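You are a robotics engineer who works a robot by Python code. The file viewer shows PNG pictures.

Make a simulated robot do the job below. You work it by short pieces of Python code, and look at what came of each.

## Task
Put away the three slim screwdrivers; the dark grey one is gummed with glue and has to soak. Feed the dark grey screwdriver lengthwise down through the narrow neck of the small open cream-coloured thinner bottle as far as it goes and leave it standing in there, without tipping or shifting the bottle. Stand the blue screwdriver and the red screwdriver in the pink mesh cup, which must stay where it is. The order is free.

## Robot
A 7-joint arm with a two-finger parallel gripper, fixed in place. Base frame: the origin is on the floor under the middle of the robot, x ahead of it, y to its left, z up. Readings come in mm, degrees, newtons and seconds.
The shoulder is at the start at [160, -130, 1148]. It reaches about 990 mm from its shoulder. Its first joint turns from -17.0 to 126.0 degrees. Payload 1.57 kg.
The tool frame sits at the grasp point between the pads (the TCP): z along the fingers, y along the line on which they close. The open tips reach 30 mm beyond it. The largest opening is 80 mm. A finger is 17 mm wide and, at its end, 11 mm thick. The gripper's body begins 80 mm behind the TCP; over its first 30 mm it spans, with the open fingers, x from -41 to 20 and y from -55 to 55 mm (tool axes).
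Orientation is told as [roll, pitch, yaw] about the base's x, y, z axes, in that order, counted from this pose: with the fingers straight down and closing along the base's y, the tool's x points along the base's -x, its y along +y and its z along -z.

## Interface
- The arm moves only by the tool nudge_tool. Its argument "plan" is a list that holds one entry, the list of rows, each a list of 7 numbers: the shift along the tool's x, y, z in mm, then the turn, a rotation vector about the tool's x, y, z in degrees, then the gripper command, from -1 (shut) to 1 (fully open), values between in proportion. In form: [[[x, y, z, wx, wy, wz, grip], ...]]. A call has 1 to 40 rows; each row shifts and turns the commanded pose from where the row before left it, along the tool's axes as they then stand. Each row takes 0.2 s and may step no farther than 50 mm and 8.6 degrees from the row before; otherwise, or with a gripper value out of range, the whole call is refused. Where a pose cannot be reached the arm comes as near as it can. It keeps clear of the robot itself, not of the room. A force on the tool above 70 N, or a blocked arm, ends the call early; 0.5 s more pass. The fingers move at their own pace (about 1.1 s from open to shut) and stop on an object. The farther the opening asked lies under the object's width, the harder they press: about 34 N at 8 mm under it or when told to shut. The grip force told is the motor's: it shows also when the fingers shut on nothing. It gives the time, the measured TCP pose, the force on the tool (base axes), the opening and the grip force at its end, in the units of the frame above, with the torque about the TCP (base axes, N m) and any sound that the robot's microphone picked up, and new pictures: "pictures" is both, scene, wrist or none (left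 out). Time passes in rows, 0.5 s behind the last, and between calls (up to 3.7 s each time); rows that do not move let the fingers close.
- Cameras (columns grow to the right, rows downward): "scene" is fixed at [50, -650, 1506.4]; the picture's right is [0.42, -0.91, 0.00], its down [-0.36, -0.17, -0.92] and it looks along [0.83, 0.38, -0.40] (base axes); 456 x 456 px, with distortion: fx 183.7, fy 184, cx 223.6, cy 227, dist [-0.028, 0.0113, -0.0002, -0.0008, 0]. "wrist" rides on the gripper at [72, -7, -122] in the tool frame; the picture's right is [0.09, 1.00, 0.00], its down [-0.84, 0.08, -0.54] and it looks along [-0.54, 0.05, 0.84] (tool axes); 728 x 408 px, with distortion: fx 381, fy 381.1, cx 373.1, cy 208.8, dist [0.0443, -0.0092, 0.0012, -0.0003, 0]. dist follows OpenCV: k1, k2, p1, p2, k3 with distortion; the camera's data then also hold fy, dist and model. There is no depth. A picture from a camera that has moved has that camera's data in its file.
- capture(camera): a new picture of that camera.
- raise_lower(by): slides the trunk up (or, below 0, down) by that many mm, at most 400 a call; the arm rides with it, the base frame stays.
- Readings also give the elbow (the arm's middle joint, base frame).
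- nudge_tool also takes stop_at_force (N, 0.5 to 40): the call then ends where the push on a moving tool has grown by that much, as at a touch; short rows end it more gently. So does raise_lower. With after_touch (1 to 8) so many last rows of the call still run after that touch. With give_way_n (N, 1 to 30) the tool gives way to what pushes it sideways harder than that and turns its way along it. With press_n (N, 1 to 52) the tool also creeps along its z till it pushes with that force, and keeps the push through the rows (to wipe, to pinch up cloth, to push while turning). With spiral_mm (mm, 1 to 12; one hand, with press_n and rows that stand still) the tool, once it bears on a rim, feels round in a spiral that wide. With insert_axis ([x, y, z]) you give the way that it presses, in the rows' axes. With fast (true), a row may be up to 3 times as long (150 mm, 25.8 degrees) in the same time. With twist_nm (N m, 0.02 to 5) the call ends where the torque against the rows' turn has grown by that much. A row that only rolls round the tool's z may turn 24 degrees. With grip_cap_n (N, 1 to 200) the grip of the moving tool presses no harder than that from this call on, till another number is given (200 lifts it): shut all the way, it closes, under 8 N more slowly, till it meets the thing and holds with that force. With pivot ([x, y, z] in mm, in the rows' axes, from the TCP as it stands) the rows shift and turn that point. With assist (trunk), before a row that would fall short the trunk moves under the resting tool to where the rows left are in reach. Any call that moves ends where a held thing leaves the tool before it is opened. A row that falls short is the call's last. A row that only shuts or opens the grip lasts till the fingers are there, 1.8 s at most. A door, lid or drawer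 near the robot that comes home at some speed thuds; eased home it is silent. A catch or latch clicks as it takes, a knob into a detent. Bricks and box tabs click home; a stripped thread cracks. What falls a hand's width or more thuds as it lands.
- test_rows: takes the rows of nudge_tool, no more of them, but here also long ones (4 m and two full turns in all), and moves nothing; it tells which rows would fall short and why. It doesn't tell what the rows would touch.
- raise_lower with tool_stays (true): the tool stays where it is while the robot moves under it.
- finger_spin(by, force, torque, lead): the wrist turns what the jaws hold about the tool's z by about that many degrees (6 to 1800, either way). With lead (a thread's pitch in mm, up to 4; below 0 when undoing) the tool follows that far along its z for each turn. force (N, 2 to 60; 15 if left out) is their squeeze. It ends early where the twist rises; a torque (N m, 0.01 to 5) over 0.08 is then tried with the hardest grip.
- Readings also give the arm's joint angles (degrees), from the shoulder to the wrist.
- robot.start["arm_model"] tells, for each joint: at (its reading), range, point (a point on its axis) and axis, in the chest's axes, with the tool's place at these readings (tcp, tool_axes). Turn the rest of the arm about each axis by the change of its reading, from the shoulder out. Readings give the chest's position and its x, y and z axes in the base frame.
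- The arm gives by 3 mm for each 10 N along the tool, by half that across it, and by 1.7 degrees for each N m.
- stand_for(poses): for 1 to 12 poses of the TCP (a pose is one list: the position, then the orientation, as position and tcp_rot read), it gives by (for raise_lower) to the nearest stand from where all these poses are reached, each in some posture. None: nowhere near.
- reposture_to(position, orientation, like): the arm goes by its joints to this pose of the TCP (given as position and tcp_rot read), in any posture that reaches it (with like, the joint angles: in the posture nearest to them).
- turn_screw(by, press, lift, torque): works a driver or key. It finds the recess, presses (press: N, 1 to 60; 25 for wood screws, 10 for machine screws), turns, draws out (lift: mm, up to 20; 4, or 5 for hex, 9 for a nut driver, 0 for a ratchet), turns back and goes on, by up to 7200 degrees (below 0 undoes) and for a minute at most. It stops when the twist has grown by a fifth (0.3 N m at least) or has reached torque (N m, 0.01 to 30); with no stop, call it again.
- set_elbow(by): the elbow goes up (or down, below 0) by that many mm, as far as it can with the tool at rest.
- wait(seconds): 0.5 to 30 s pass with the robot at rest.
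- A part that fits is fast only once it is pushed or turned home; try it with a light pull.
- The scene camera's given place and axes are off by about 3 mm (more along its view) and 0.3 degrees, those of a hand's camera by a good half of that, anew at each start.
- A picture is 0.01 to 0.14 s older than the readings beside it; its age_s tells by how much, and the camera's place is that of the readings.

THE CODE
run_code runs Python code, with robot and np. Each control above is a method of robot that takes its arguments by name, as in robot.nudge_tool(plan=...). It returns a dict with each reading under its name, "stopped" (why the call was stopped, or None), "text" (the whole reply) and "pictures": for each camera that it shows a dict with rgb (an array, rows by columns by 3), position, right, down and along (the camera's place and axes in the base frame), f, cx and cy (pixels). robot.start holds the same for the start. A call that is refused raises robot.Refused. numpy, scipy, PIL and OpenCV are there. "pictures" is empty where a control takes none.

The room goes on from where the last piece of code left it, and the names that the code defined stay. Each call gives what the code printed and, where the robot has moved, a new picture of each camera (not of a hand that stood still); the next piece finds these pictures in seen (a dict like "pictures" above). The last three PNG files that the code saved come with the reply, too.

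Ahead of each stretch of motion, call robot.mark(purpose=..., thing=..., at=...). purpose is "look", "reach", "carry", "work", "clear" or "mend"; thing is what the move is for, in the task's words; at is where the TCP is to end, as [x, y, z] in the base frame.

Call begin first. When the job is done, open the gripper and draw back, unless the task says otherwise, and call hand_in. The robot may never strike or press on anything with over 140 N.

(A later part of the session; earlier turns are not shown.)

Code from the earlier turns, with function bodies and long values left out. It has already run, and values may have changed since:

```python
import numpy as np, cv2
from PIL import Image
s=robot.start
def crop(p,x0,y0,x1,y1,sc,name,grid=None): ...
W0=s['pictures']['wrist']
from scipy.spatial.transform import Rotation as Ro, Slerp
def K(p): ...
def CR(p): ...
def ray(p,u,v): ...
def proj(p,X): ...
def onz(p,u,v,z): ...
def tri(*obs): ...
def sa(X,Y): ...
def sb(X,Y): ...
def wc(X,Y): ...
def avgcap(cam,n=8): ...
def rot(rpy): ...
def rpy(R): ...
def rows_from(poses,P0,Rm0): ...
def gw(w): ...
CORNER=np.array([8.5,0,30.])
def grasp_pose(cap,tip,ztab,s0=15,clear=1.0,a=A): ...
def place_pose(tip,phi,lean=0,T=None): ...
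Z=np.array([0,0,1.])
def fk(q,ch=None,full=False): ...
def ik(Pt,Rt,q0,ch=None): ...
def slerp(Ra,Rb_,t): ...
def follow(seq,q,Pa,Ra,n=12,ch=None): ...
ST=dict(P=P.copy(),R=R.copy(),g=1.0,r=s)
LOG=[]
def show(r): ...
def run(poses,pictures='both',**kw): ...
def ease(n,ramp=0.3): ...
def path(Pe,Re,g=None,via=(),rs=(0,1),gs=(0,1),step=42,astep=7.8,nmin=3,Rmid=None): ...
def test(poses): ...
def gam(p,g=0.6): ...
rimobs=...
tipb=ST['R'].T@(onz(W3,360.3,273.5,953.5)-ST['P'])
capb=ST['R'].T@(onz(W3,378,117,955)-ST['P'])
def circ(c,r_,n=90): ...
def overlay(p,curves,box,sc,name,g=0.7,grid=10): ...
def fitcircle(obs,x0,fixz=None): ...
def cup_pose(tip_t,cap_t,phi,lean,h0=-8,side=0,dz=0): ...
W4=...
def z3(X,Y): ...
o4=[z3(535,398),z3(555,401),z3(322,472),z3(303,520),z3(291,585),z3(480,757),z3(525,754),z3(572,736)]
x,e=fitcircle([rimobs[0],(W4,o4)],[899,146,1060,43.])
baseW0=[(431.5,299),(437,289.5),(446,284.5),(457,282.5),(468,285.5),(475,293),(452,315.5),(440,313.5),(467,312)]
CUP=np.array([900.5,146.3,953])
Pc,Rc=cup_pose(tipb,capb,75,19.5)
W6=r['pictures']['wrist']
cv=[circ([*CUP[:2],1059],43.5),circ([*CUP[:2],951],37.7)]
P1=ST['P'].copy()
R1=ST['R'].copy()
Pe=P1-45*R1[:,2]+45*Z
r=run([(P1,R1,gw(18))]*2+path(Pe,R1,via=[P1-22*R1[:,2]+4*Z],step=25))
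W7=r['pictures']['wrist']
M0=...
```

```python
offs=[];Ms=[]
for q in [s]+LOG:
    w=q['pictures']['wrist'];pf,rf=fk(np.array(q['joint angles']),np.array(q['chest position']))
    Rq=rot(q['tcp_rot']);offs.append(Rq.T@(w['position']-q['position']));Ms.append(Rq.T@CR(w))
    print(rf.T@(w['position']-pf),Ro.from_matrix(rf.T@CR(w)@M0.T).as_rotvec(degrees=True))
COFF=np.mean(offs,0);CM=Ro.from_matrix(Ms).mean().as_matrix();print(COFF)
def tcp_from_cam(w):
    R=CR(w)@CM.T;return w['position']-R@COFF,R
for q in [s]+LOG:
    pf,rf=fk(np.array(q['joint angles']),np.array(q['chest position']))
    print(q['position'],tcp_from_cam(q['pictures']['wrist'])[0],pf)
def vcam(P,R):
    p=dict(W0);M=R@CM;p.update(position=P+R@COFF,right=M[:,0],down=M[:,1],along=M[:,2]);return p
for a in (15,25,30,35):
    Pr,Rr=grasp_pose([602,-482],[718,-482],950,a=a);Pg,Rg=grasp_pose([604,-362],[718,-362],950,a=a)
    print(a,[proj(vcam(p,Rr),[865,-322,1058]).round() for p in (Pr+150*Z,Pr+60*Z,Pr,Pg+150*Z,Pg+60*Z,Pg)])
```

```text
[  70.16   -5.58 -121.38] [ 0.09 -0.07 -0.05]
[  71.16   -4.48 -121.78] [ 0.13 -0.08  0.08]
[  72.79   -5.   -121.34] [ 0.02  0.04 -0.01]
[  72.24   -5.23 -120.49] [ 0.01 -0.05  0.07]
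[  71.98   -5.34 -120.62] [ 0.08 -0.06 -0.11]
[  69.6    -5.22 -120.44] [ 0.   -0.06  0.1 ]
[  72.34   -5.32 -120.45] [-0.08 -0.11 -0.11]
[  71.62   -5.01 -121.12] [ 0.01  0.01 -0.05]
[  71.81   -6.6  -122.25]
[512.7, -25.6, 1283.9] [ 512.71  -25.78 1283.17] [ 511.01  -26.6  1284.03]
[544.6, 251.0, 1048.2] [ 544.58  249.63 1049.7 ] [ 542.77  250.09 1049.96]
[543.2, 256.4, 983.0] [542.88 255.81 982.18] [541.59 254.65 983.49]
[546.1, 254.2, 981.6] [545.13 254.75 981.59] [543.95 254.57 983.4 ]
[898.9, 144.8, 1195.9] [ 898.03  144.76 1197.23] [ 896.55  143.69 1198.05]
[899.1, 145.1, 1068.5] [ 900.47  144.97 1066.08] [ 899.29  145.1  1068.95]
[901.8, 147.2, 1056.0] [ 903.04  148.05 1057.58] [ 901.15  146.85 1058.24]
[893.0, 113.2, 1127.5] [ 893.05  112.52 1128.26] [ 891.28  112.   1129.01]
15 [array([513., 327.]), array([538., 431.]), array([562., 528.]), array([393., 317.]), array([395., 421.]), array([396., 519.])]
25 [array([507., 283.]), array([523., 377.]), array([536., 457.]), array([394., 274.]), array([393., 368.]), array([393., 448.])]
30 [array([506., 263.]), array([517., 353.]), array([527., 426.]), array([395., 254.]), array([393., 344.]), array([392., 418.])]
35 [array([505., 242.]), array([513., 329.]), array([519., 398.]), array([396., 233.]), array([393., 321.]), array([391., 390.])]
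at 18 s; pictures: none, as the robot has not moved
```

```python
def z4(X,Y): return (200+X/3-.5,60+Y/3-.5)
o6=[z4(*p) for p in [(490,108),(300,160),(180,290),(141,430),(175,590),(255,695),(700,170),(820,300),(860,450),(825,600),(520,780)]]
o7=[z4(*p) for p in [(480,181),(370,213),(290,295),(264,385),(280,465),(620,220),(690,295),(720,370),(450,596),(520,599),(590,582)]]
x,e=fitcircle([(W4,o4),(W6,o6),(W7,o7)],[900,146,1060,43.]);print(x,e)
x,e=fitcircle([rimobs[0],(W4,o4),(W6,o6),(W7,o7)],[900,146,1060,43.]);print(x,e)
BT=onz(W7,*z4(479,555),953);BC=onz(W7,*z4(506,215),1061);print(BT,BC,np.linalg.norm(BC-BT))
def finger_pts(w):
    out=[]
    for z in np.arange(30,-80,-3.):
        t=11 if z>12 else 14
        for sy in(-1,1):
            for y in (w/2,w/2+t/2,w/2+t):
                for x in(-8.5,0,8.5): out.append([x,sy*y,z])
    for x in (-41,-10,20):
        for y in np.linspace(-55,55,12): out.append([x,y,-80])
    return np.array(out)
def segd(X,a,b):
    t=np.clip((X-a)@(b-a)/np.dot(b-a,b-a),0,1);return np.linalg.norm(X-a-t[:,None]*(b-a),axis=1)
def walld(X):
    rz=np.c_[np.linalg.norm(X[:,:2]-CUP[:2],axis=1),X[:,2]];return segd(rz,np.array([36.,951]),np.array([43.3,1060]))-2
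CUP[:2]=x[:2]
A=30;AX=np.array([-np.cos(np.radians(A)),0,np.sin(np.radians(A))]);UP=np.array([-np.sin(np.radians(A)),0,-np.cos(np.radians(A))])
tn=CORNER+4*UP+102.4*AX;cn=CORNER+4*UP-13*AX
FP=finger_pts(16)
def clear(tip_t,cap_t,phi,lean,h0,side):
    p,R=cup_pose(tip_t,cap_t,phi,lean,h0,side);F=p+FP@R.T
    ts=np.linspace(0,1,24);S=p+(tip_t+ts[:,None]*(cap_t-tip_t))@R.T;rad=np.where(ts<0.2,1,4.6)
    B1=BT+0.2*(BC-BT)
    sw=min(min((segd(S+dz*Z,BT,B1)-rad-1).min(),(segd(S+dz*Z,B1,BC)-rad-4.6).min()) for dz in range(0,120,6))
    return np.array([walld(F).min(),segd(F,BT,BC).min()-5,sw,walld(S[-1:])[0]-5.5])
for phi in (0,-15,-30,-45):
    best=max(((min(clear(tn,cn,phi,l,h,sd)+[0,0,2,2])+0.3*l,l,h,sd) for l in (12,14,16,18) for h in (-2,1,4,7,10) for sd in (-12,-8,-4,0,4)))
    print(phi,best,clear(tn,cn,phi,*best[1:]))
```

```text
[ 901.34  147.85 1057.07   44.45] [-0.28  0.99  1.51  0.52  1.95 -0.94 -0.43 -0.55  0.76  0.11 -1.81 -1.24
  0.69  2.32  0.68  0.13  0.17  0.66  0.25  0.27 -0.55 -1.29 -0.54 -0.34
 -0.04 -1.23 -0.43 -0.57 -0.89 -1.02]
[ 901.18  147.36 1058.21   44.11] [ 1.84  1.41  0.47 -0.45 -1.05 -1.67 -1.44  0.22  1.48  1.88  0.81  2.13
 -1.11 -0.58 -0.66  0.71  0.07 -1.86 -1.32  0.56  2.16  0.59 -0.   -0.01
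  0.44  0.04  0.37 -0.43 -1.14 -0.36 -0.15  0.06 -1.11 -0.29 -0.38 -0.7
 -0.83]
[901.3  141.81 953.  ] [ 909.76  180.86 1061.  ] 115.15385298386667
0 (np.float64(6.972829395282513), 14, -2, -8) [ 2.77 10.6   1.24  9.42]
-15 (np.float64(7.639277664271068), 12, -2, -8) [ 5.17 11.16  2.04 13.25]
-30 (np.float64(7.992028943745497), 12, -2, -8) [ 5.17 11.32  2.39 13.25]
-45 (np.float64(8.210949595289595), 12, -2, -8) [ 5.17 10.82  2.61 13.25]
at 18 s; pictures: none, as the robot has not moved
```

```python
Pr,Rr=grasp_pose([602,-483],[721,-484],950,a=30,s0=13)
Pg,Rg=grasp_pose([604,-362],[718,-362],950,a=30,s0=13)
for phi in (25,10,0,-15,-30):
    best=max(((round(min(clear(tn,cn,phi,l,h,sd)+[0,0,2,2])+0.3*l,1),l,h,sd) for l in (16,18,20) for h in (-11,-8,-5,-2) for sd in (-13,-11,-9)))
    Pc,Rc=cup_pose(tn,cn,phi,*best[1:])
    Rm=rot([0,15,(phi+180)/2 if phi<20 else (phi-180)/2])
    seq=[(Pr+70*Z,Rr,0),(Pr,Rr,0),(Pr+150*Z,Rr,0),((Pr+Pc)/2+200*Z,Rm,0),(Pc+140*Z,Rc,0),(Pc,Rc,0),(Pc+90*Z,Rc,0),((Pr+Pc)/2+150*Z,Rm,0),(Pg+70*Z,Rg,0),(Pg,Rg,0)]
    print(phi,best,clear(tn,cn,phi,*best[1:]),robot.test_rows(plan=[rows_from(seq,ST['P'],ST['R'])])['text'])
    if phi==-15: follow(seq,np.array(ST['r']['joint angles']),ST['P'],ST['R'])
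```

```text
25 (np.float64(10.1), 16, -11, -9) [ 5.59  6.64  3.32 13.5 ] every row is in reach
10 (np.float64(10.4), 16, -11, -9) [ 5.59  8.17  3.63 13.5 ] every row is in reach
0 (np.float64(10.4), 16, -11, -9) [ 5.59  9.65  3.76 13.5 ] every row is in reach
-15 (np.float64(10.4), 16, -11, -9) [ 5.59 12.31  3.83 13.5 ] every row is in reach
[ 607. -483. 1051.] [ 99.  78.  95. 111. -85.  61.  15.] 0.0 [ 138. -525. 1236.  495. -482. 1246.]
[ 607. -483.  981.] [ 98.  83.  88. 113. -93.  57.  18.] 0.0 [ 140. -532. 1199.  495. -482. 1176.]
[ 607. -483. 1131.] [ 98.  73. 102. 107. -76.  67.  13.] 0.0 [ 141. -515. 1275.  495. -482. 1326.]
[ 750. -171. 1224.] [ 36.  59.  90.  70. -71. 111. -48.] 0.1 [ 461. -299. 1359.  758. -114. 1441.]
[ 893.  140. 1206.] [   1.   63.   79.   60. -104.   81. -106.] 0.0 [ 523. -101. 1323.  742.  181. 1368.]
[ 893.  140. 1066.] [   4.   72.   74.   71. -112.   75.  -93.] 0.0 [ 546. -118. 1265.  742.  181. 1228.]
[ 893.  140. 1156.] [   3.   66.   78.   65. -106.   79. -101.] 0.0 [ 532. -110. 1304.  742.  181. 1318.]
[ 750. -171. 1174.] [ 37.  61.  88.  76. -72. 106. -45.] 0.0 [ 464. -314. 1341.  758. -114. 1391.]
[ 609. -362. 1051.] [ 93.  74.  96. 125. -91.  61.  37.] 0.0 [ 174. -519. 1261.  497. -362. 1246.]
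[ 609. -362.  981.] [  92.   80.   88.  127. -102.   58.   41.] 0.0 [ 181. -528. 1221.  497. -362. 1176.]
-30 (np.float64(10.4), 16, -11, -9) [ 5.59 11.46  3.74 13.5 ] every row is in reach
at 18 s; pictures: scene, wrist
```

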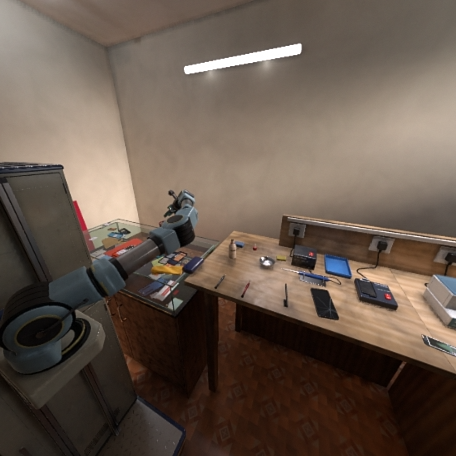

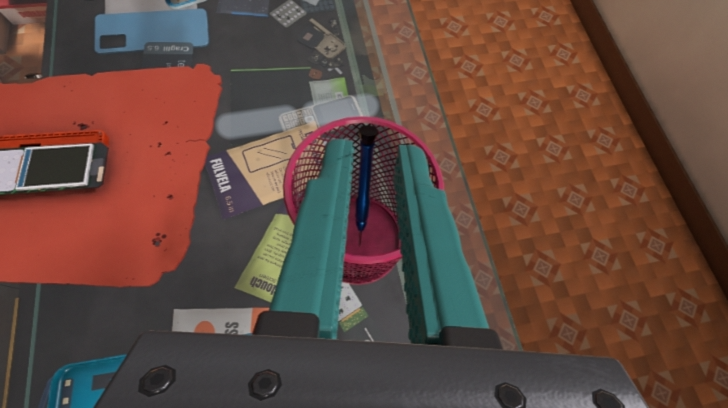

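```python
def meas(r):
    Ps=[np.array(r['position'],float)];Rs=[rot(r['tcp_rot'])]
    if 'wrist' in r['pictures']:
        a,b=tcp_from_cam(r['pictures']['wrist']);Ps.append(a);Rs.append(b)
    return np.mean(Ps,0),Ro.from_matrix(Rs).mean().as_matrix()
def run(poses,pictures='both',**kw):
    rows=rows_from(poses,ST['P'],ST['R'])
    r=robot.nudge_tool(plan=[rows],pictures=pictures,**kw)
    Pm,Rm=meas(r);k=1 if (r['stopped'] or np.linalg.norm(Pm-poses[-1][0])>3) else 0.35
    ST.update(P=poses[-1][0]+k*(Pm-poses[-1][0]),R=slerp(poses[-1][1],Rm,k),g=poses[-1][2],r=r);LOG.append(r);show(r)
    print('err',Pm-poses[-1][0],Ro.from_matrix(Rm@poses[-1][1].T).as_rotvec(degrees=True))
    return r
ST['P'],ST['R']=meas(ST['r'])
Ph=Pr+60*Z+[-25,0,0]
ps=path(Ph,Rr,gw(30),via=[ST['P']+[-60,-150,60],Ph+[0,60,120]])
if test(ps):
    robot.mark(purpose='reach',thing='red screwdriver',at=Pr.tolist())
    r=run(ps)
    W8=avgcap('wrist',4);crop(gam(W8),300,10,460,230,5,'a.png',10)
```

```text
21 every row is in reach
{'stopped': None, 'time_s': 22.9, 'position': [584.6, -485.2, 1041.0], 'tcp_rot': [0.2, -30.1, -0.6], 'force': [0.2, 0.1, 0.4], 'wrist_torque': [0.07, 0.01, 0.0], 'gripper_width': 29.9, 'grasp_force': 0.0, 'joint angles': [101.6, 84.3, 99.0, 114.4, -88.7, 66.7, 15.5], 'elbow': [118.9, -529.9, 1193.2]}
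{"joints allow a turn about the tool's z of": [160.0, -180.0]}
err [ 1.85 -2.06 -0.76] [ 0.12 -0.03 -0.05]
at 23 s; pictures: scene, wrist, a.png
```

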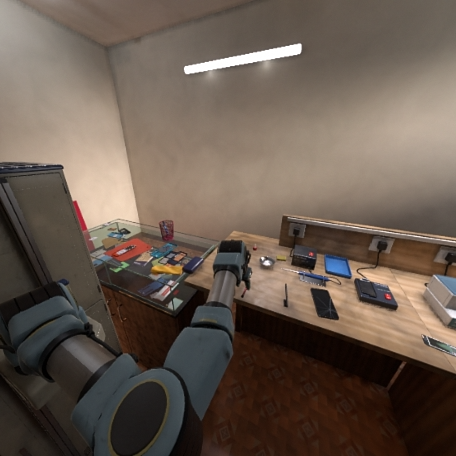

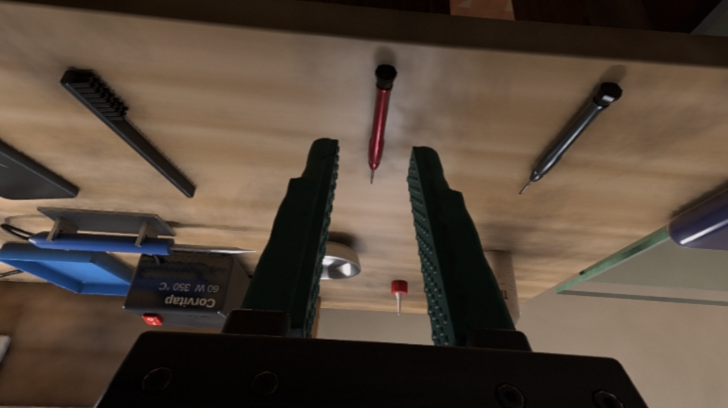

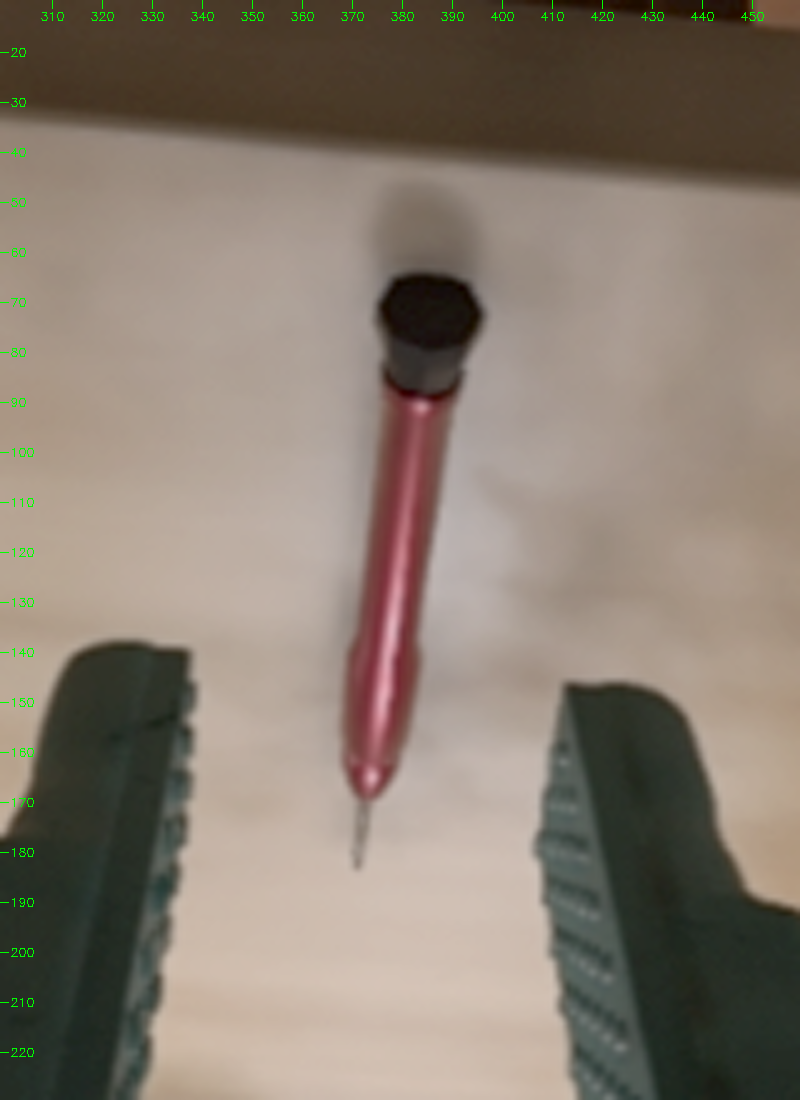

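```python
crop(gam(W8),500,60,650,210,7,'a.png',10)
crop(gam(W8),460,230,550,350,8,'b.png',10)
print(tri((W0,7,173.5),(W8,371,183.5)),tri((W0,106,181.5),(W8,519.5,193.5)),tri((W0,76.5,94.5),(W8,611,90)))
for z in (953.5,955,956.5):
    a=onz(W8,385.7,72,z+.5);b=onz(W8,371,183.5,z-1);print(z,a,b,np.linalg.norm(a-b))
print(tcp_from_cam(W8)[0],ST['P'],fk(np.array(r['joint angles']),np.array(r['chest position']))[0])
```

```text
(array([ 718.7 , -481.21,  954.88]), [0.4, 0.4]) (array([ 719.54, -362.08,  953.77]), [0.7, 0.7]) (array([ 604.57, -361.68,  955.34]), [0.1, 0.1])
953.5 [ 605.69 -480.68  954.  ] [ 722.01 -480.91  952.5 ] 116.33176507987557
955 [ 604.3  -480.77  955.5 ] [ 719.52 -481.    954.  ] 115.23732157641017
956.5 [ 602.9  -480.86  957.  ] [ 717.03 -481.09  955.5 ] 114.14287984211587
[ 583.82 -485.02 1039.94] [ 583.01 -483.77 1040.96] [ 582.78 -485.14 1041.19]
at 23 s; pictures: a.png, b.png
```

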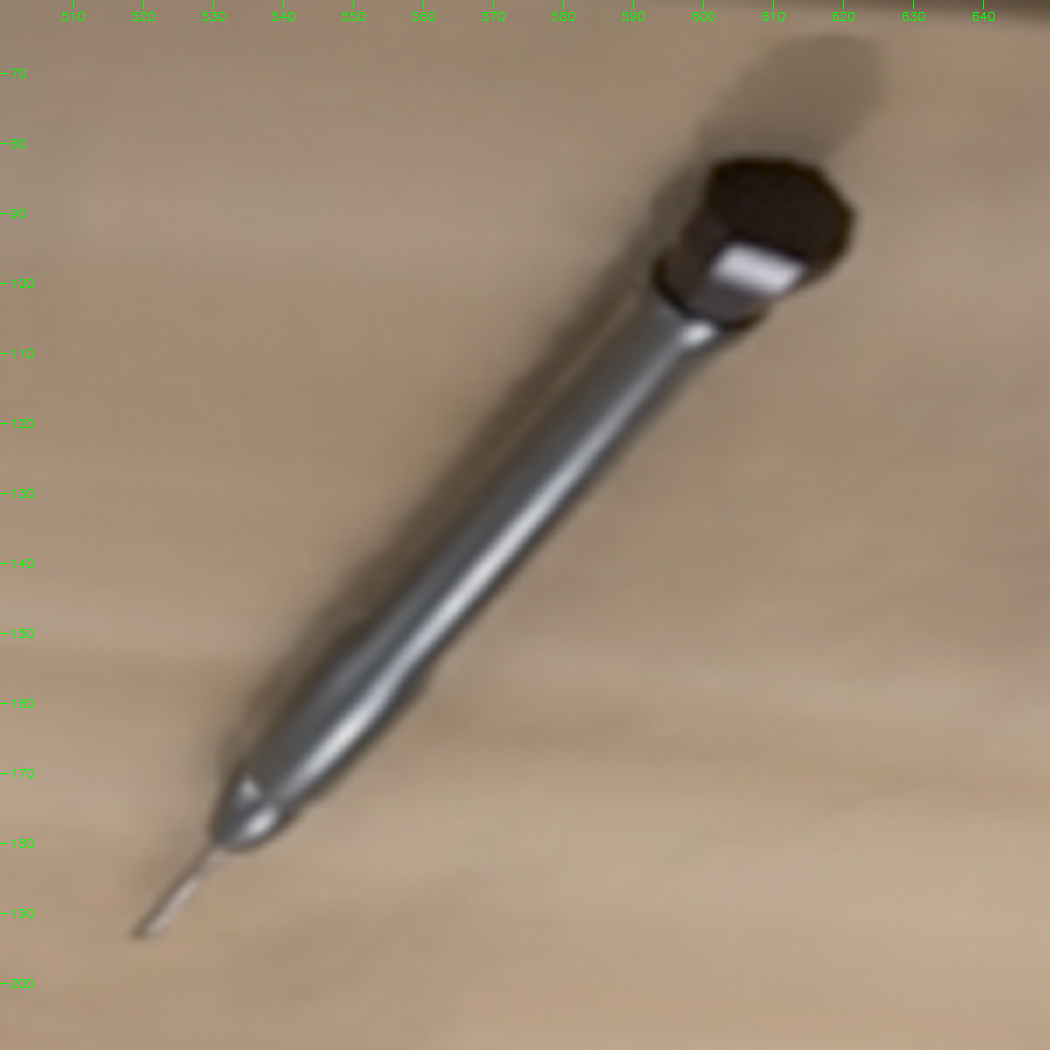

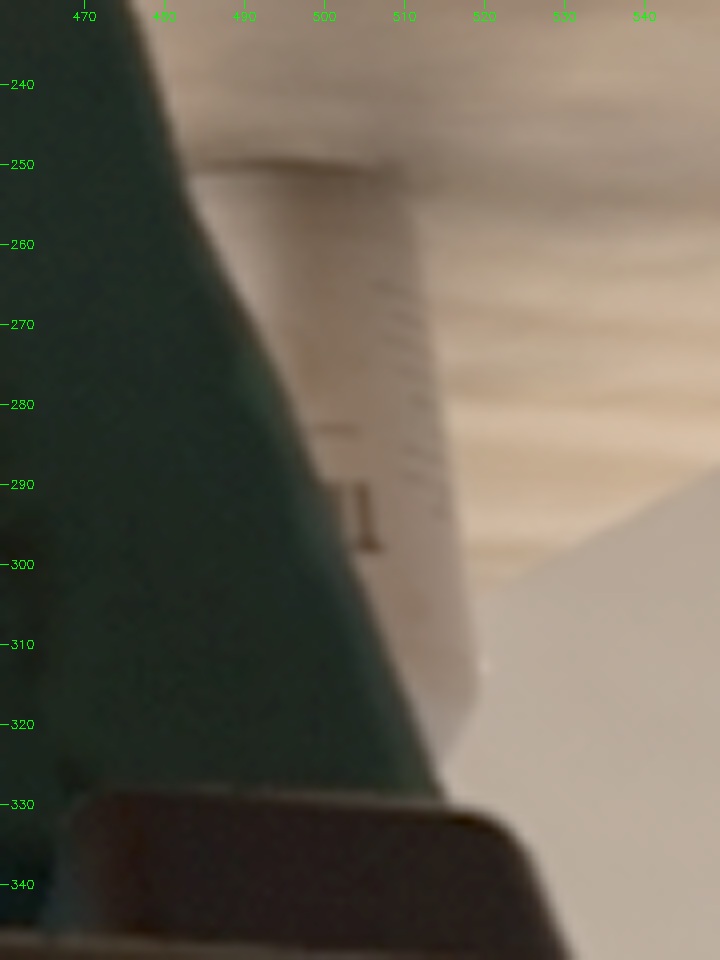

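```python
rcap=np.array([604.3,-480.8,955.5]);rtip=np.array([719.5,-481,954])
gcap=np.array([604.5,-361.7,955.4]);gtip=np.array([719.6,-362.1,953.8])
ST['P'][:2]=tcp_from_cam(W8)[0][:2];ST['P'][2]=1040.6
Pr,Rr=grasp_pose(rcap,rtip,950,a=30,s0=13,clear=0.5)
ps=path(Pr,Rr,step=20,via=[Pr+[-4,0,25]])
if test(ps):
    robot.mark(purpose='reach',thing='red screwdriver',at=Pr.tolist())
    r=run(ps,stop_at_force=4,pictures='wrist');W9=r['pictures']['wrist']
    print('corner',ST['P']+ST['R']@CORNER)
    crop(gam(W9),280,80,480,320,4,'a.png',10)
    if not r['stopped']:
        r=run([(ST['P'],ST['R'],-1)],grip_cap_n=18);W10=r['pictures']['wrist']
        crop(gam(W10),280,80,480,320,4,'b.png',10)
```

```text
6 every row is in reach
{'stopped': None, 'time_s': 26.1, 'position': [608.0, -480.3, 981.1], 'tcp_rot': [0.2, -30.0, -0.2], 'force': [0.5, -0.1, -0.6], 'wrist_torque': [0.0, -0.01, -0.01], 'gripper_width': 29.9, 'grasp_force': 0.0, 'joint angles': [98.2, 87.8, 92.6, 113.0, -95.2, 62.5, 16.9], 'elbow': [142.5, -532.9, 1166.5]}
{"joints allow a turn about the tool's z of": [160.0, -190.0]}
err [-0.51 -0.17  0.03] [0.15 0.01 0.07]
corner [ 617.12 -480.85  950.51]
{'stopped': None, 'time_s': 27.4, 'position': [608.2, -480.2, 980.9], 'tcp_rot': [0.4, -29.8, -0.3], 'force': [-0.3, -0.8, 0.4], 'wrist_torque': [0.0, 0.01, -0.01], 'gripper_width': 9.1, 'grasp_force': 15.7, 'joint angles': [98.1, 88.7, 93.0, 112.9, -95.6, 63.3, 16.7], 'elbow': [140.7, -535.0, 1161.1]}
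{'mean force': [0.06, -0.16, -0.18], "joints allow a turn about the tool's z of": [160.0, -190.0]}
err [-0.12  0.   -0.19] [0.26 0.13 0.05]
at 27 s; pictures: scene, wrist, a.png, b.png
```

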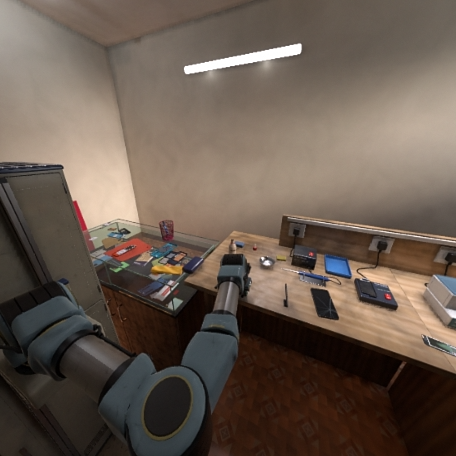

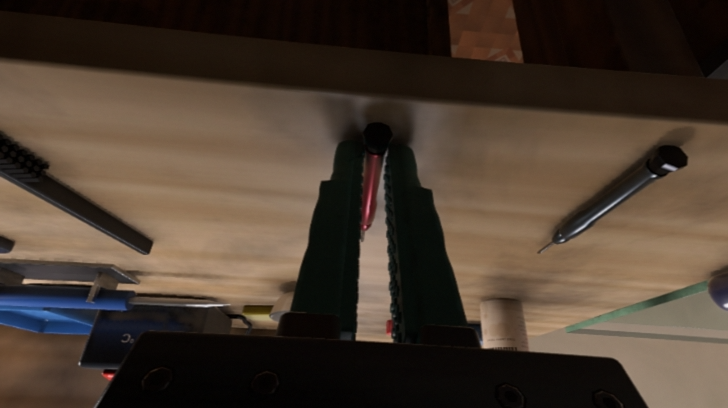

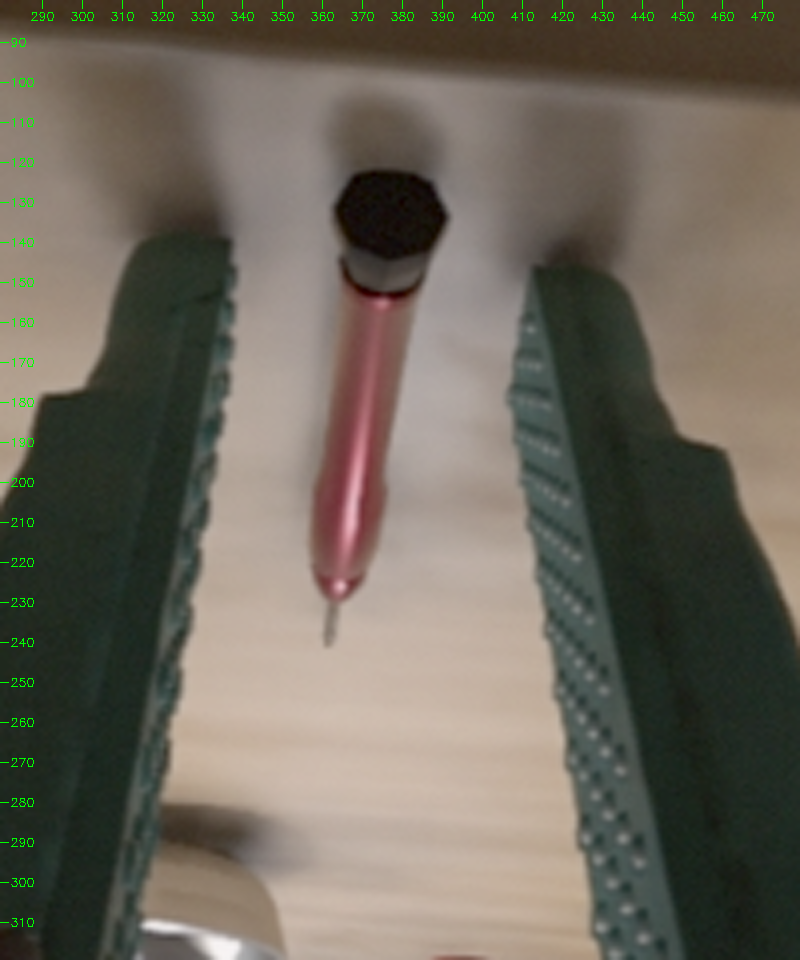

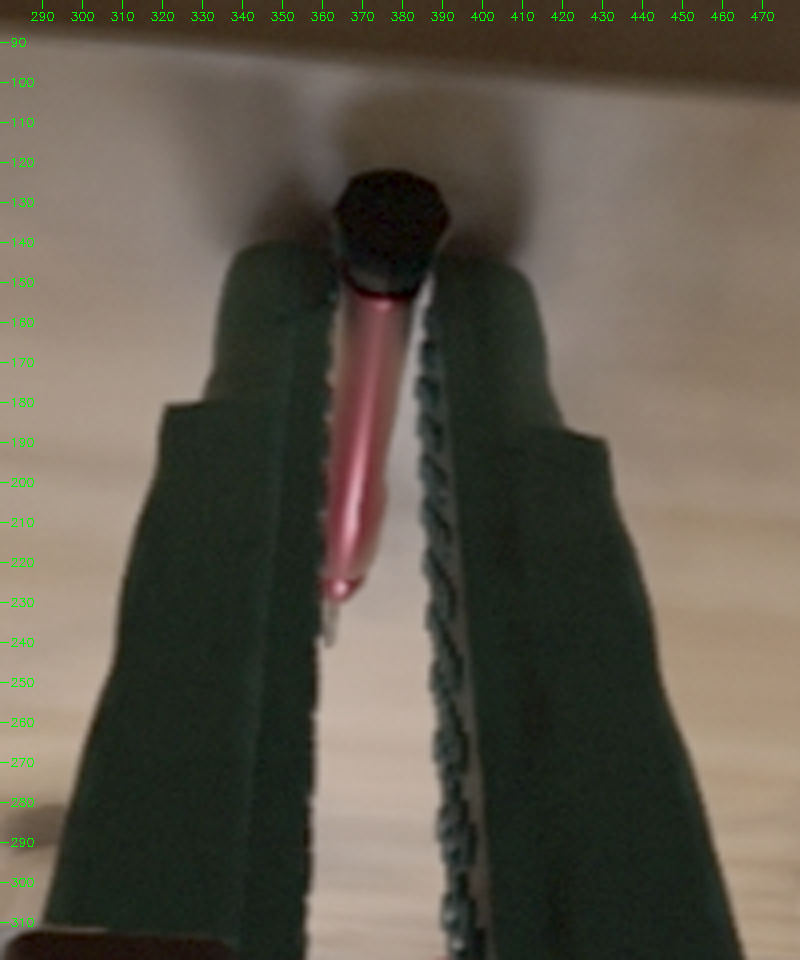

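```python
def intool(p,X):
    a,b=tcp_from_cam(p);return b.T@(X-a)
tipr=intool(W10,onz(W10,361.2,241,954));capr=intool(W10,onz(W10,377.2,133,955.5));print(tipr,capr,np.linalg.norm(tipr-capr),tn,cn)
TC=vcam(np.zeros(3),np.eye(3))
def onlen(cap_t,uv,L=115.3):
    o,d=ray(TC,*uv);b=np.dot(d,o-cap_t);c=np.dot(o-cap_t,o-cap_t)-L*L;return o+d*(-b+np.sqrt(b*b-c))
tipr=onlen(capr,(361.2,241));print(tipr)
for args in [(-20,17,-10,-9),(-20,18,-11,-9),(-20,18,-10,-8)]: print(args,clear(tipr,capr,*args))
RA=(-20,17.5,-10,-9)
Pc,Rc=cup_pose(tipr,capr,*RA)
ps=path(Pc+135*Z,Rc,via=[ST['P']+[0,0,230],Pc+[-130,-160,190]],rs=(0.03,1.0))
for p,r_,g in ps: print(p.round(),(p+r_@tipr).round(),rpy(r_).round())
if test(ps+[(Pc,Rc,-1)]):
    robot.mark(purpose='carry',thing='red screwdriver',at=Pc.tolist())
    r=run(ps)
    W11=r['pictures']['wrist']
    cv=[circ([*CUP[:2],1058.2],44),circ([*CUP[:2],951],37.7)]
    a,b=tcp_from_cam(W11)
    overlay(W11,cv+[[a+b@tipr],[a+b@capr],[BT],[BC],[Pc+Rc@tipr]],(200,80,550,408),3,'a.png',grid=20)
```

```text
[-82.86  -0.23  77.93] [16.15  0.14 19.21] 115.10354107376887 [-82.18   0.    77.74] [17.76  0.   20.04]
[-82.98  -0.23  78.1 ]
(-20, 17, -10, -9) [ 2.71 12.54  3.39 10.6 ]
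(-20, 18, -11, -9) [ 2.21 12.62  3.54  9.66]
(-20, 18, -10, -8) [ 2.24 11.97  2.3   9.05]
[ 610. -481.  990.] [ 720. -481.  963.] [  0. -30.  -0.]
[ 611. -477. 1015.] [ 722. -477.  988.] [  0. -30.   0.]
[ 615. -466. 1049.] [ 725. -462. 1022.] [ -2. -30.   3.]
[ 622. -445. 1083.] [ 732. -433. 1054.] [ -6. -29.  10.]
[ 631. -421. 1108.] [ 739. -400. 1077.] [-11. -27.  19.]
[ 640. -397. 1127.] [ 744. -368. 1092.] [-15. -24.  27.]
[ 648. -374. 1142.] [ 749. -336. 1103.] [-18. -21.  34.]
[ 657. -351. 1155.] [ 752. -306. 1112.] [-22. -18.  41.]
[ 666. -328. 1166.] [ 756. -276. 1118.] [-24. -14.  48.]
[ 675. -304. 1175.] [ 758. -248. 1122.] [-27. -10.  55.]
[ 685. -281. 1184.] [ 761. -220. 1125.] [-28.  -6.  61.]
[ 694. -257. 1191.] [ 763. -193. 1126.] [-29.  -2.  67.]
[ 704. -233. 1197.] [ 765. -168. 1127.] [-30.   2.  73.]
[ 714. -209. 1203.] [ 767. -143. 1126.] [-31.   7.  79.]
[ 725. -184. 1208.] [ 769. -119. 1126.] [-30.  11.  86.]
[ 736. -159. 1212.] [ 772.  -96. 1124.] [-30.  16.  92.]
[ 747. -133. 1216.] [ 776.  -74. 1123.] [-28.  20.  98.]
[ 759. -106. 1219.] [ 781.  -52. 1121.] [-27.  24. 105.]
[ 772.  -79. 1221.] [ 787.  -30. 1119.] [-24.  28. 112.]
[ 786.  -50. 1222.] [ 794.   -8. 1117.] [-21.  32. 120.]
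[ 801.  -20. 1223.] [ 804.   14. 1114.] [-17.  35. 128.]
[ 818.   12. 1222.] [ 816.   38. 1111.] [-13.  38. 137.]
[ 837.   47. 1219.] [ 832.   65. 1107.] [ -8.  40. 146.]
[ 858.   82. 1215.] [ 850.   92. 1102.] [ -4.  41. 154.]
[ 878.  112. 1209.] [ 869.  117. 1096.] [ -1.  42. 158.]
[ 892.  132. 1204.] [ 883.  136. 1090.] [ -0.  42. 160.]
[ 898.  139. 1202.] [ 889.  142. 1088.] [ -0.  42. 160.]
28 every row is in reach
{'stopped': 'stopped in row 6: the held thing left the tool; the commanded pose is now the measured one', 'time_s': 29.0, 'position': [636.7, -403.0, 1121.1], 'tcp_rot': [-13.4, -25.2, 24.2], 'force': [-0.6, -0.1, 0.1], 'wrist_torque': [-0.01, 0.01, -0.01], 'gripper_width': 0.1, 'grasp_force': 15.5, 'joint angles': [90.1, 74.5, 104.5, 113.0, -84.9, 72.7, 6.3], 'elbow': [200.8, -515.9, 1264.8]}
{"joints allow a turn about the tool's z of": [260.0, -170.0], 'stopped in row 6': 'the held thing left the tool; the commanded pose is now the measured one'}
err [-261.15 -542.2   -80.43] [  82.79  -14.28 -114.27]
at 29 s; pictures: scene, wrist, a.png
```

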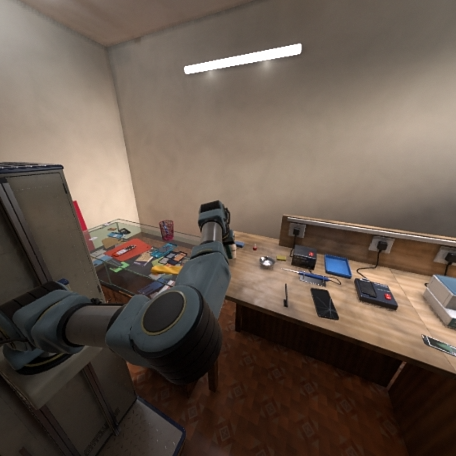

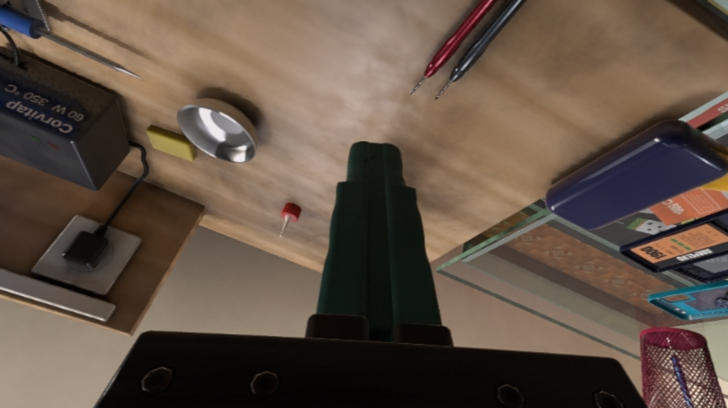

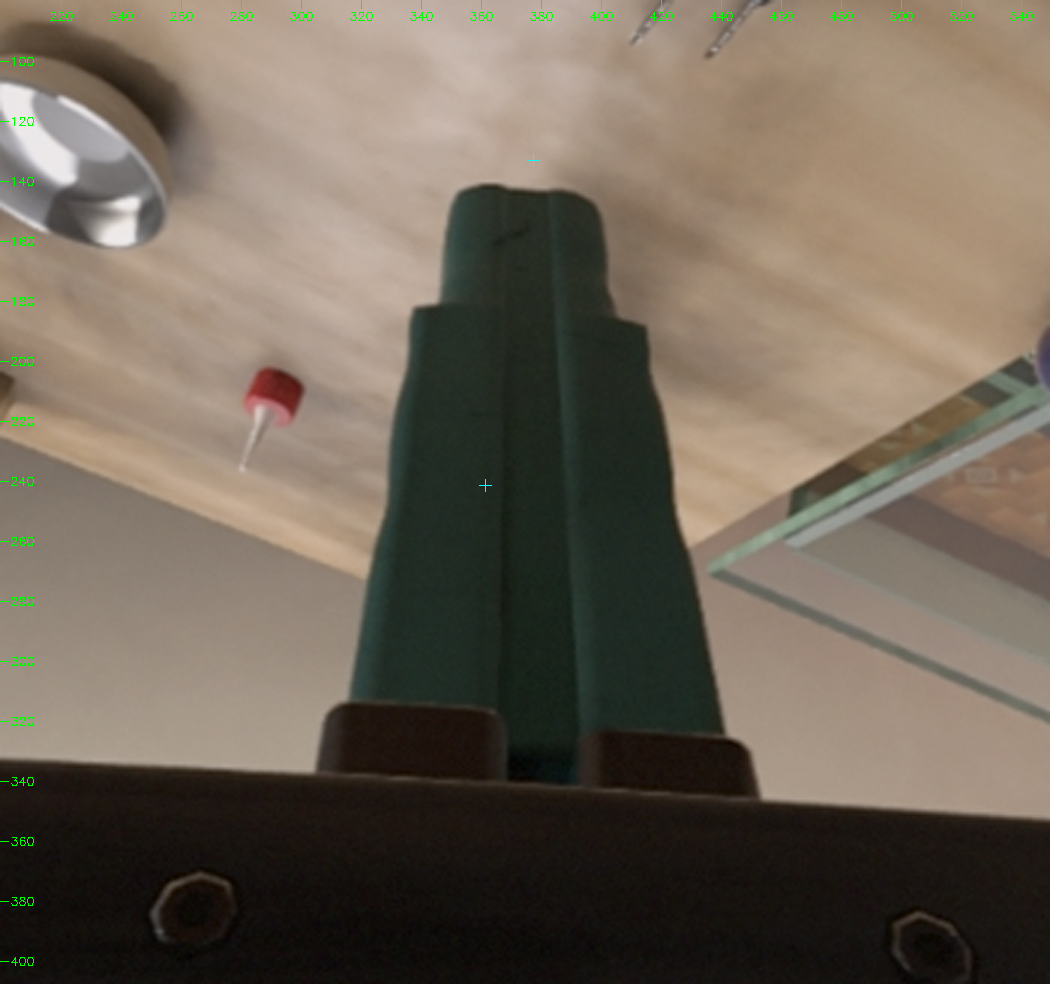

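```python
print(r['text'])
W12=avgcap('wrist',4);S12=avgcap('scene',4)
Image.fromarray(W12['rgb']).save('c.png')
crop(gam(W12),390,0,550,120,7,'a.png',10)
crop(gam(W11),390,0,550,120,7,'b.png',10)
print(onz(W12,410.5,94,954),onz(W12,435.5,98.5,954),onz(W12,489,0,954.5),onz(W12,519,0,954.5))
```

```text
time_s: 29.0
position: [636.7, -403.0, 1121.1]
tcp_rot: [-13.4, -25.2, 24.2]
force: [-0.6, -0.1, 0.1]
wrist_torque: [-0.01, 0.01, -0.01]
gripper_width: 0.1
grasp_force: 15.5
joint angles: [90.1, 74.5, 104.5, 113.0, -84.9, 72.7, 6.3]
elbow: [200.8, -515.9, 1264.8]
joints allow a turn about the tool's z of: [260.0, -170.0]
trunk travel left (down, up): [-723.0, 67.0]
chest position: [160.7, -0.6, 1147.6]
chest axes: [[1.0, -0.0001, -0.0004], [0.0001, 1.0, 0.0005], [0.0004, -0.0005, 1.0]]
stopped in row 6: the held thing left the tool; the commanded pose is now the measured one
[ 728.67 -376.5   954.  ] [ 720.81 -357.54  954.  ] [ 637.49 -370.02  954.5 ] [ 628.73 -355.08  954.5 ]
at 29 s; pictures: c.png, a.png, b.png
```

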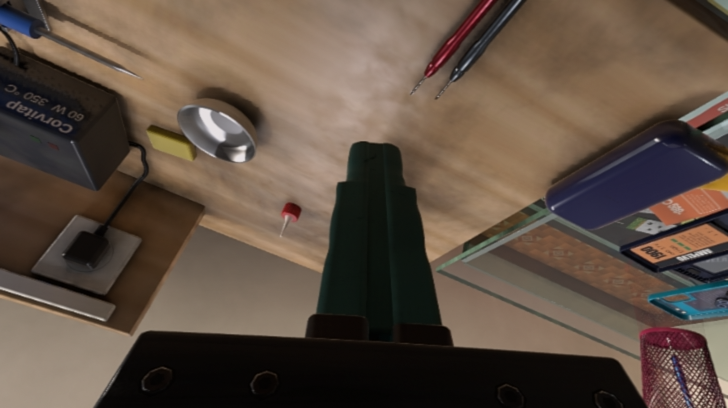

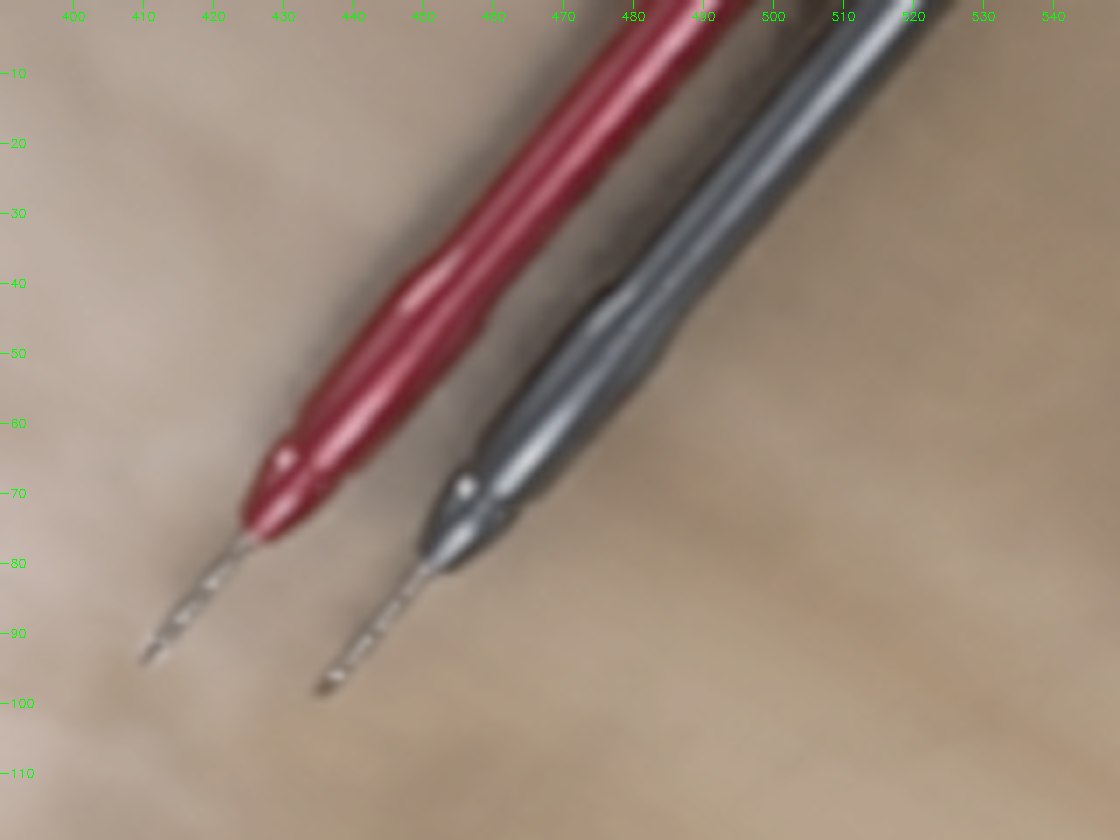

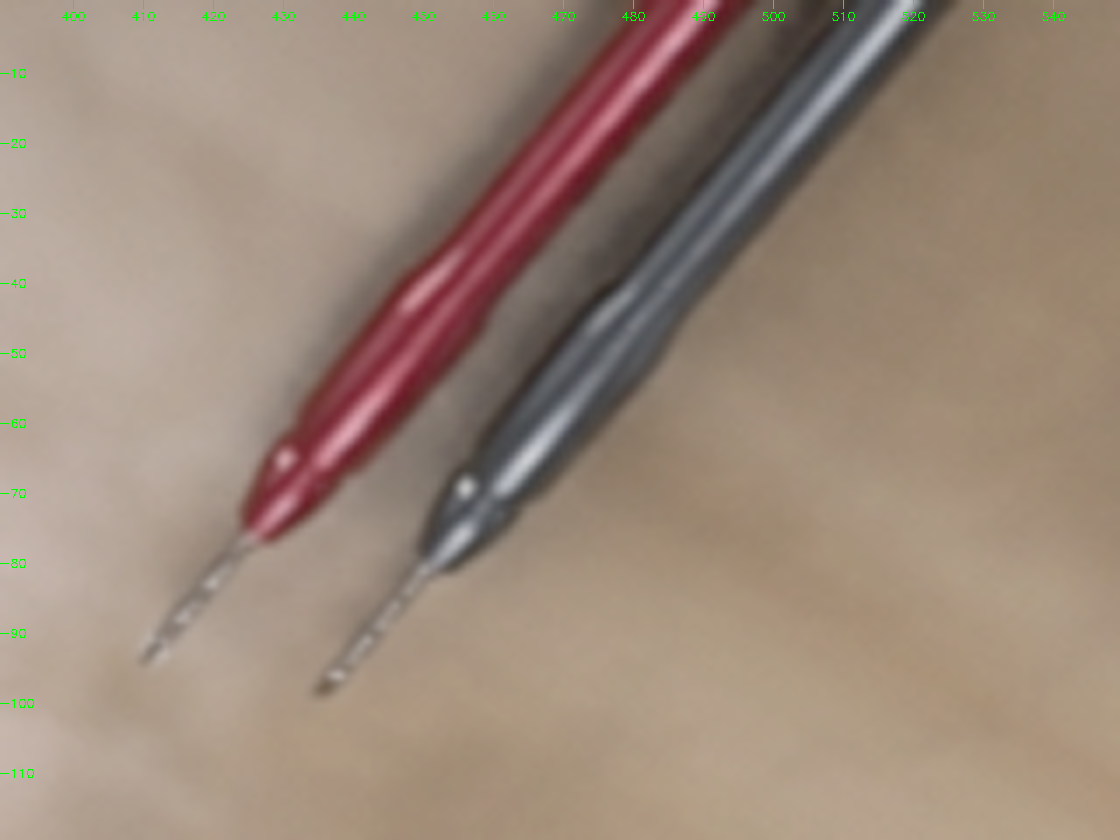

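```python
print('red before',tri((W8,385.7,72),(W9,377,133)),tri((W0,7,173.5),(W8,371,183.5),(W9,361.2,241)))
print('grey before',tri((W0,76.5,94.5),(W8,611,90),(W10,672,156)))
gtip=onz(W12,435.3,98.7,954);d=gtip-onz(W12,519,0,955);d/=np.linalg.norm(d);gcap=gtip-115.3*d
rtip=onz(W12,410,94,954);d=rtip-onz(W12,489,0,955);d/=np.linalg.norm(d);rcap=rtip-115.3*d
print(gcap,gtip,rcap,rtip)
crop(gam(W10),460,270,560,360,8,'a.png',10)
AG=5
Pg,Rg=grasp_pose(gcap,gtip,950,a=AG,s0=11,clear=0.3);Pg0,_=grasp_pose(gcap,gtip,950,a=AG,s0=-13,clear=1)
AX=np.array([-np.cos(np.radians(AG)),0,np.sin(np.radians(AG))]);UP=np.array([-np.sin(np.radians(AG)),0,-np.cos(np.radians(AG))])
tn=CORNER+3.7*UP+104.3*AX;cn=CORNER+5*UP-11*AX
def up_pose(tip_t,cap_t,phi,tipw):
    ax=(tip_t-cap_t)/np.linalg.norm(tip_t-cap_t);a=np.degrees(np.arctan2(ax[2],-ax[0]))
    R=rot([0,90-a,phi-180]);v=R@ax;R=Ro.from_rotvec(np.cross(v,-Z)).as_matrix()@R
    return np.array(tipw)-R@tip_t,R
for phi in (-90,-75,-60,45,60):
    Pt,Rt=up_pose(tn,cn,phi,[868,-320,972])
    seq=[(Pg0+45*Z,Rg,0),(Pg0,Rg,0),(Pg,Rg,0),(Pg+100*Z,Rg,0),(Pt+110*Z,Rt,0),(Pt,Rt,0)]
    print(phi,robot.test_rows(plan=[rows_from(seq,ST['P'],ST['R'])])['text'])
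    follow(seq,np.array(ST['r']['joint angles']),ST['P'],ST['R'],n=8)
print(proj(W12,[868,-320,1058]))
```

```text
red before (array([ 598.89, -481.54,  961.31]), [0.4, 0.4]) (array([ 718.82, -481.45,  954.94]), [0.2, 0.6, 0.5])
grey before (array([ 605.22, -362.18,  955.07]), [0.5, 0.9, 1.2])
[ 605.82 -354.66  955.25] [ 721.07 -357.57  954.  ] [ 613.93 -368.45  955.25] [ 728.91 -376.84  954.  ]
-90 every row is in reach
[ 599. -354. 1027.] [ 82.  73.  92. 113. -76.  82.  33.] 0.0 [ 254. -506. 1266.  579. -354. 1251.]
[ 599. -354.  982.] [ 81.  76.  88. 114. -81.  79.  34.] 0.0 [ 258. -511. 1243.  579. -354. 1206.]
[ 623. -355.  981.] [ 78.  77.  88. 110. -81.  79.  33.] 0.0 [ 279. -506. 1239.  603. -355. 1205.]
[ 623. -355. 1081.] [ 79.  70.  96. 106. -72.  86.  30.] 0.0 [ 272. -492. 1290.  603. -355. 1305.]
[ 868. -294. 1181.] [  10.   65.   38.   54. -113.  108.  -68.] 0.1 [ 535. -175. 1290.  868.  -70. 1203.]
[ 868. -294. 1071.] [  10.   74.   37.   54. -114.  107.  -59.] 0.0 [ 553. -176. 1229.  868.  -70. 1093.]
-75 every row is in reach
[ 599. -354. 1027.] [ 82.  73.  92. 113. -76.  82.  33.] 0.0 [ 254. -506. 1266.  579. -354. 1251.]
[ 599. -354.  982.] [ 81.  76.  88. 114. -81.  79.  34.] 0.0 [ 258. -511. 1243.  579. -354. 1206.]
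[ 623. -355.  981.] [ 78.  77.  88. 110. -81.  79.  33.] 0.0 [ 279. -506. 1239.  603. -355. 1205.]
[ 623. -355. 1081.] [ 79.  70.  96. 106. -72.  86.  30.] 0.0 [ 272. -492. 1290.  603. -355. 1305.]
[ 861. -295. 1181.] [  21.   59.   48.   76. -122.  103.  -62.] 0.0 [ 505. -232. 1332.  803.  -79. 1203.]
[ 861. -295. 1071.] [  20.   69.   45.   76. -126.  104.  -54.] 0.0 [ 531. -234. 1269.  803.  -79. 1093.]
-60 every row is in reach
[ 599. -354. 1027.] [ 82.  73.  92. 113. -76.  82.  33.] 0.0 [ 254. -506. 1266.  579. -354. 1251.]
[ 599. -354.  982.] [ 81.  76.  88. 114. -81.  79.  34.] 0.0 [ 258. -511. 1243.  579. -354. 1206.]
[ 623. -355.  981.] [ 78.  77.  88. 110. -81.  79.  33.] 0.0 [ 279. -506. 1239.  603. -355. 1205.]
[ 623. -355. 1081.] [ 79.  70.  96. 106. -72.  86.  30.] 0.0 [ 272. -492. 1290.  603. -355. 1305.]
[ 855. -298. 1181.] [  29.   54.   51.   91. -129.   93.  -58.] 0.0 [ 470. -271. 1366.  743. -104. 1203.]
[ 855. -298. 1071.] [  27.   64.   46.   91. -135.   96.  -50.] 0.0 [ 505. -274. 1302.  743. -104. 1093.]
45 every row is in reach
[ 599. -354. 1027.] [ 82.  73.  92. 113. -76.  82.  33.] 0.0 [ 254. -506. 1266.  579. -354. 1251.]
[ 599. -354.  982.] [ 81.  76.  88. 114. -81.  79.  34.] 0.0 [ 258. -511. 1243.  579. -354. 1206.]
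[ 623. -355.  981.] [ 78.  77.  88. 110. -81.  79.  33.] 0.0 [ 279. -506. 1239.  603. -355. 1205.]
[ 623. -355. 1081.] [ 79.  70.  96. 106. -72.  86.  30.] 0.0 [ 272. -492. 1290.  603. -355. 1305.]
[ 850. -338. 1181.] [ 70.  89.  97.  76. -18.  41. 107.] 0.1 [ 335. -495. 1161.  692. -497. 1203.]
[ 850. -338. 1071.] [ 70.  99.  94.  76. -20.  40.  99.] 0.0 [ 332. -491. 1089.  691. -497. 1093.]
60 every row is in reach
[ 599. -354. 1027.] [ 82.  73.  92. 113. -76.  82.  33.] 0.0 [ 254. -506. 1266.  579. -354. 1251.]
[ 599. -354.  982.] [ 81.  76.  88. 114. -81.  79.  34.] 0.0 [ 258. -511. 1243.  579. -354. 1206.]
[ 623. -355.  981.] [ 78.  77.  88. 110. -81.  79.  33.] 0.0 [ 279. -506. 1239.  603. -355. 1205.]
[ 623. -355. 1081.] [ 79.  70.  96. 106. -72.  86.  30.] 0.0 [ 272. -492. 1290.  603. -355. 1305.]
[ 855. -342. 1181.] [ 60.  90. 100.  54. -15.  68. 101.] 0.1 [ 395. -459. 1157.  743. -536. 1203.]
[ 855. -342. 1071.] [ 60.  98.  97.  54. -18.  67.  93.] 0.0 [ 393. -456. 1095.  743. -536. 1093.]
[374.8  280.33]
at 29 s; pictures: scene, wrist, a.png
```

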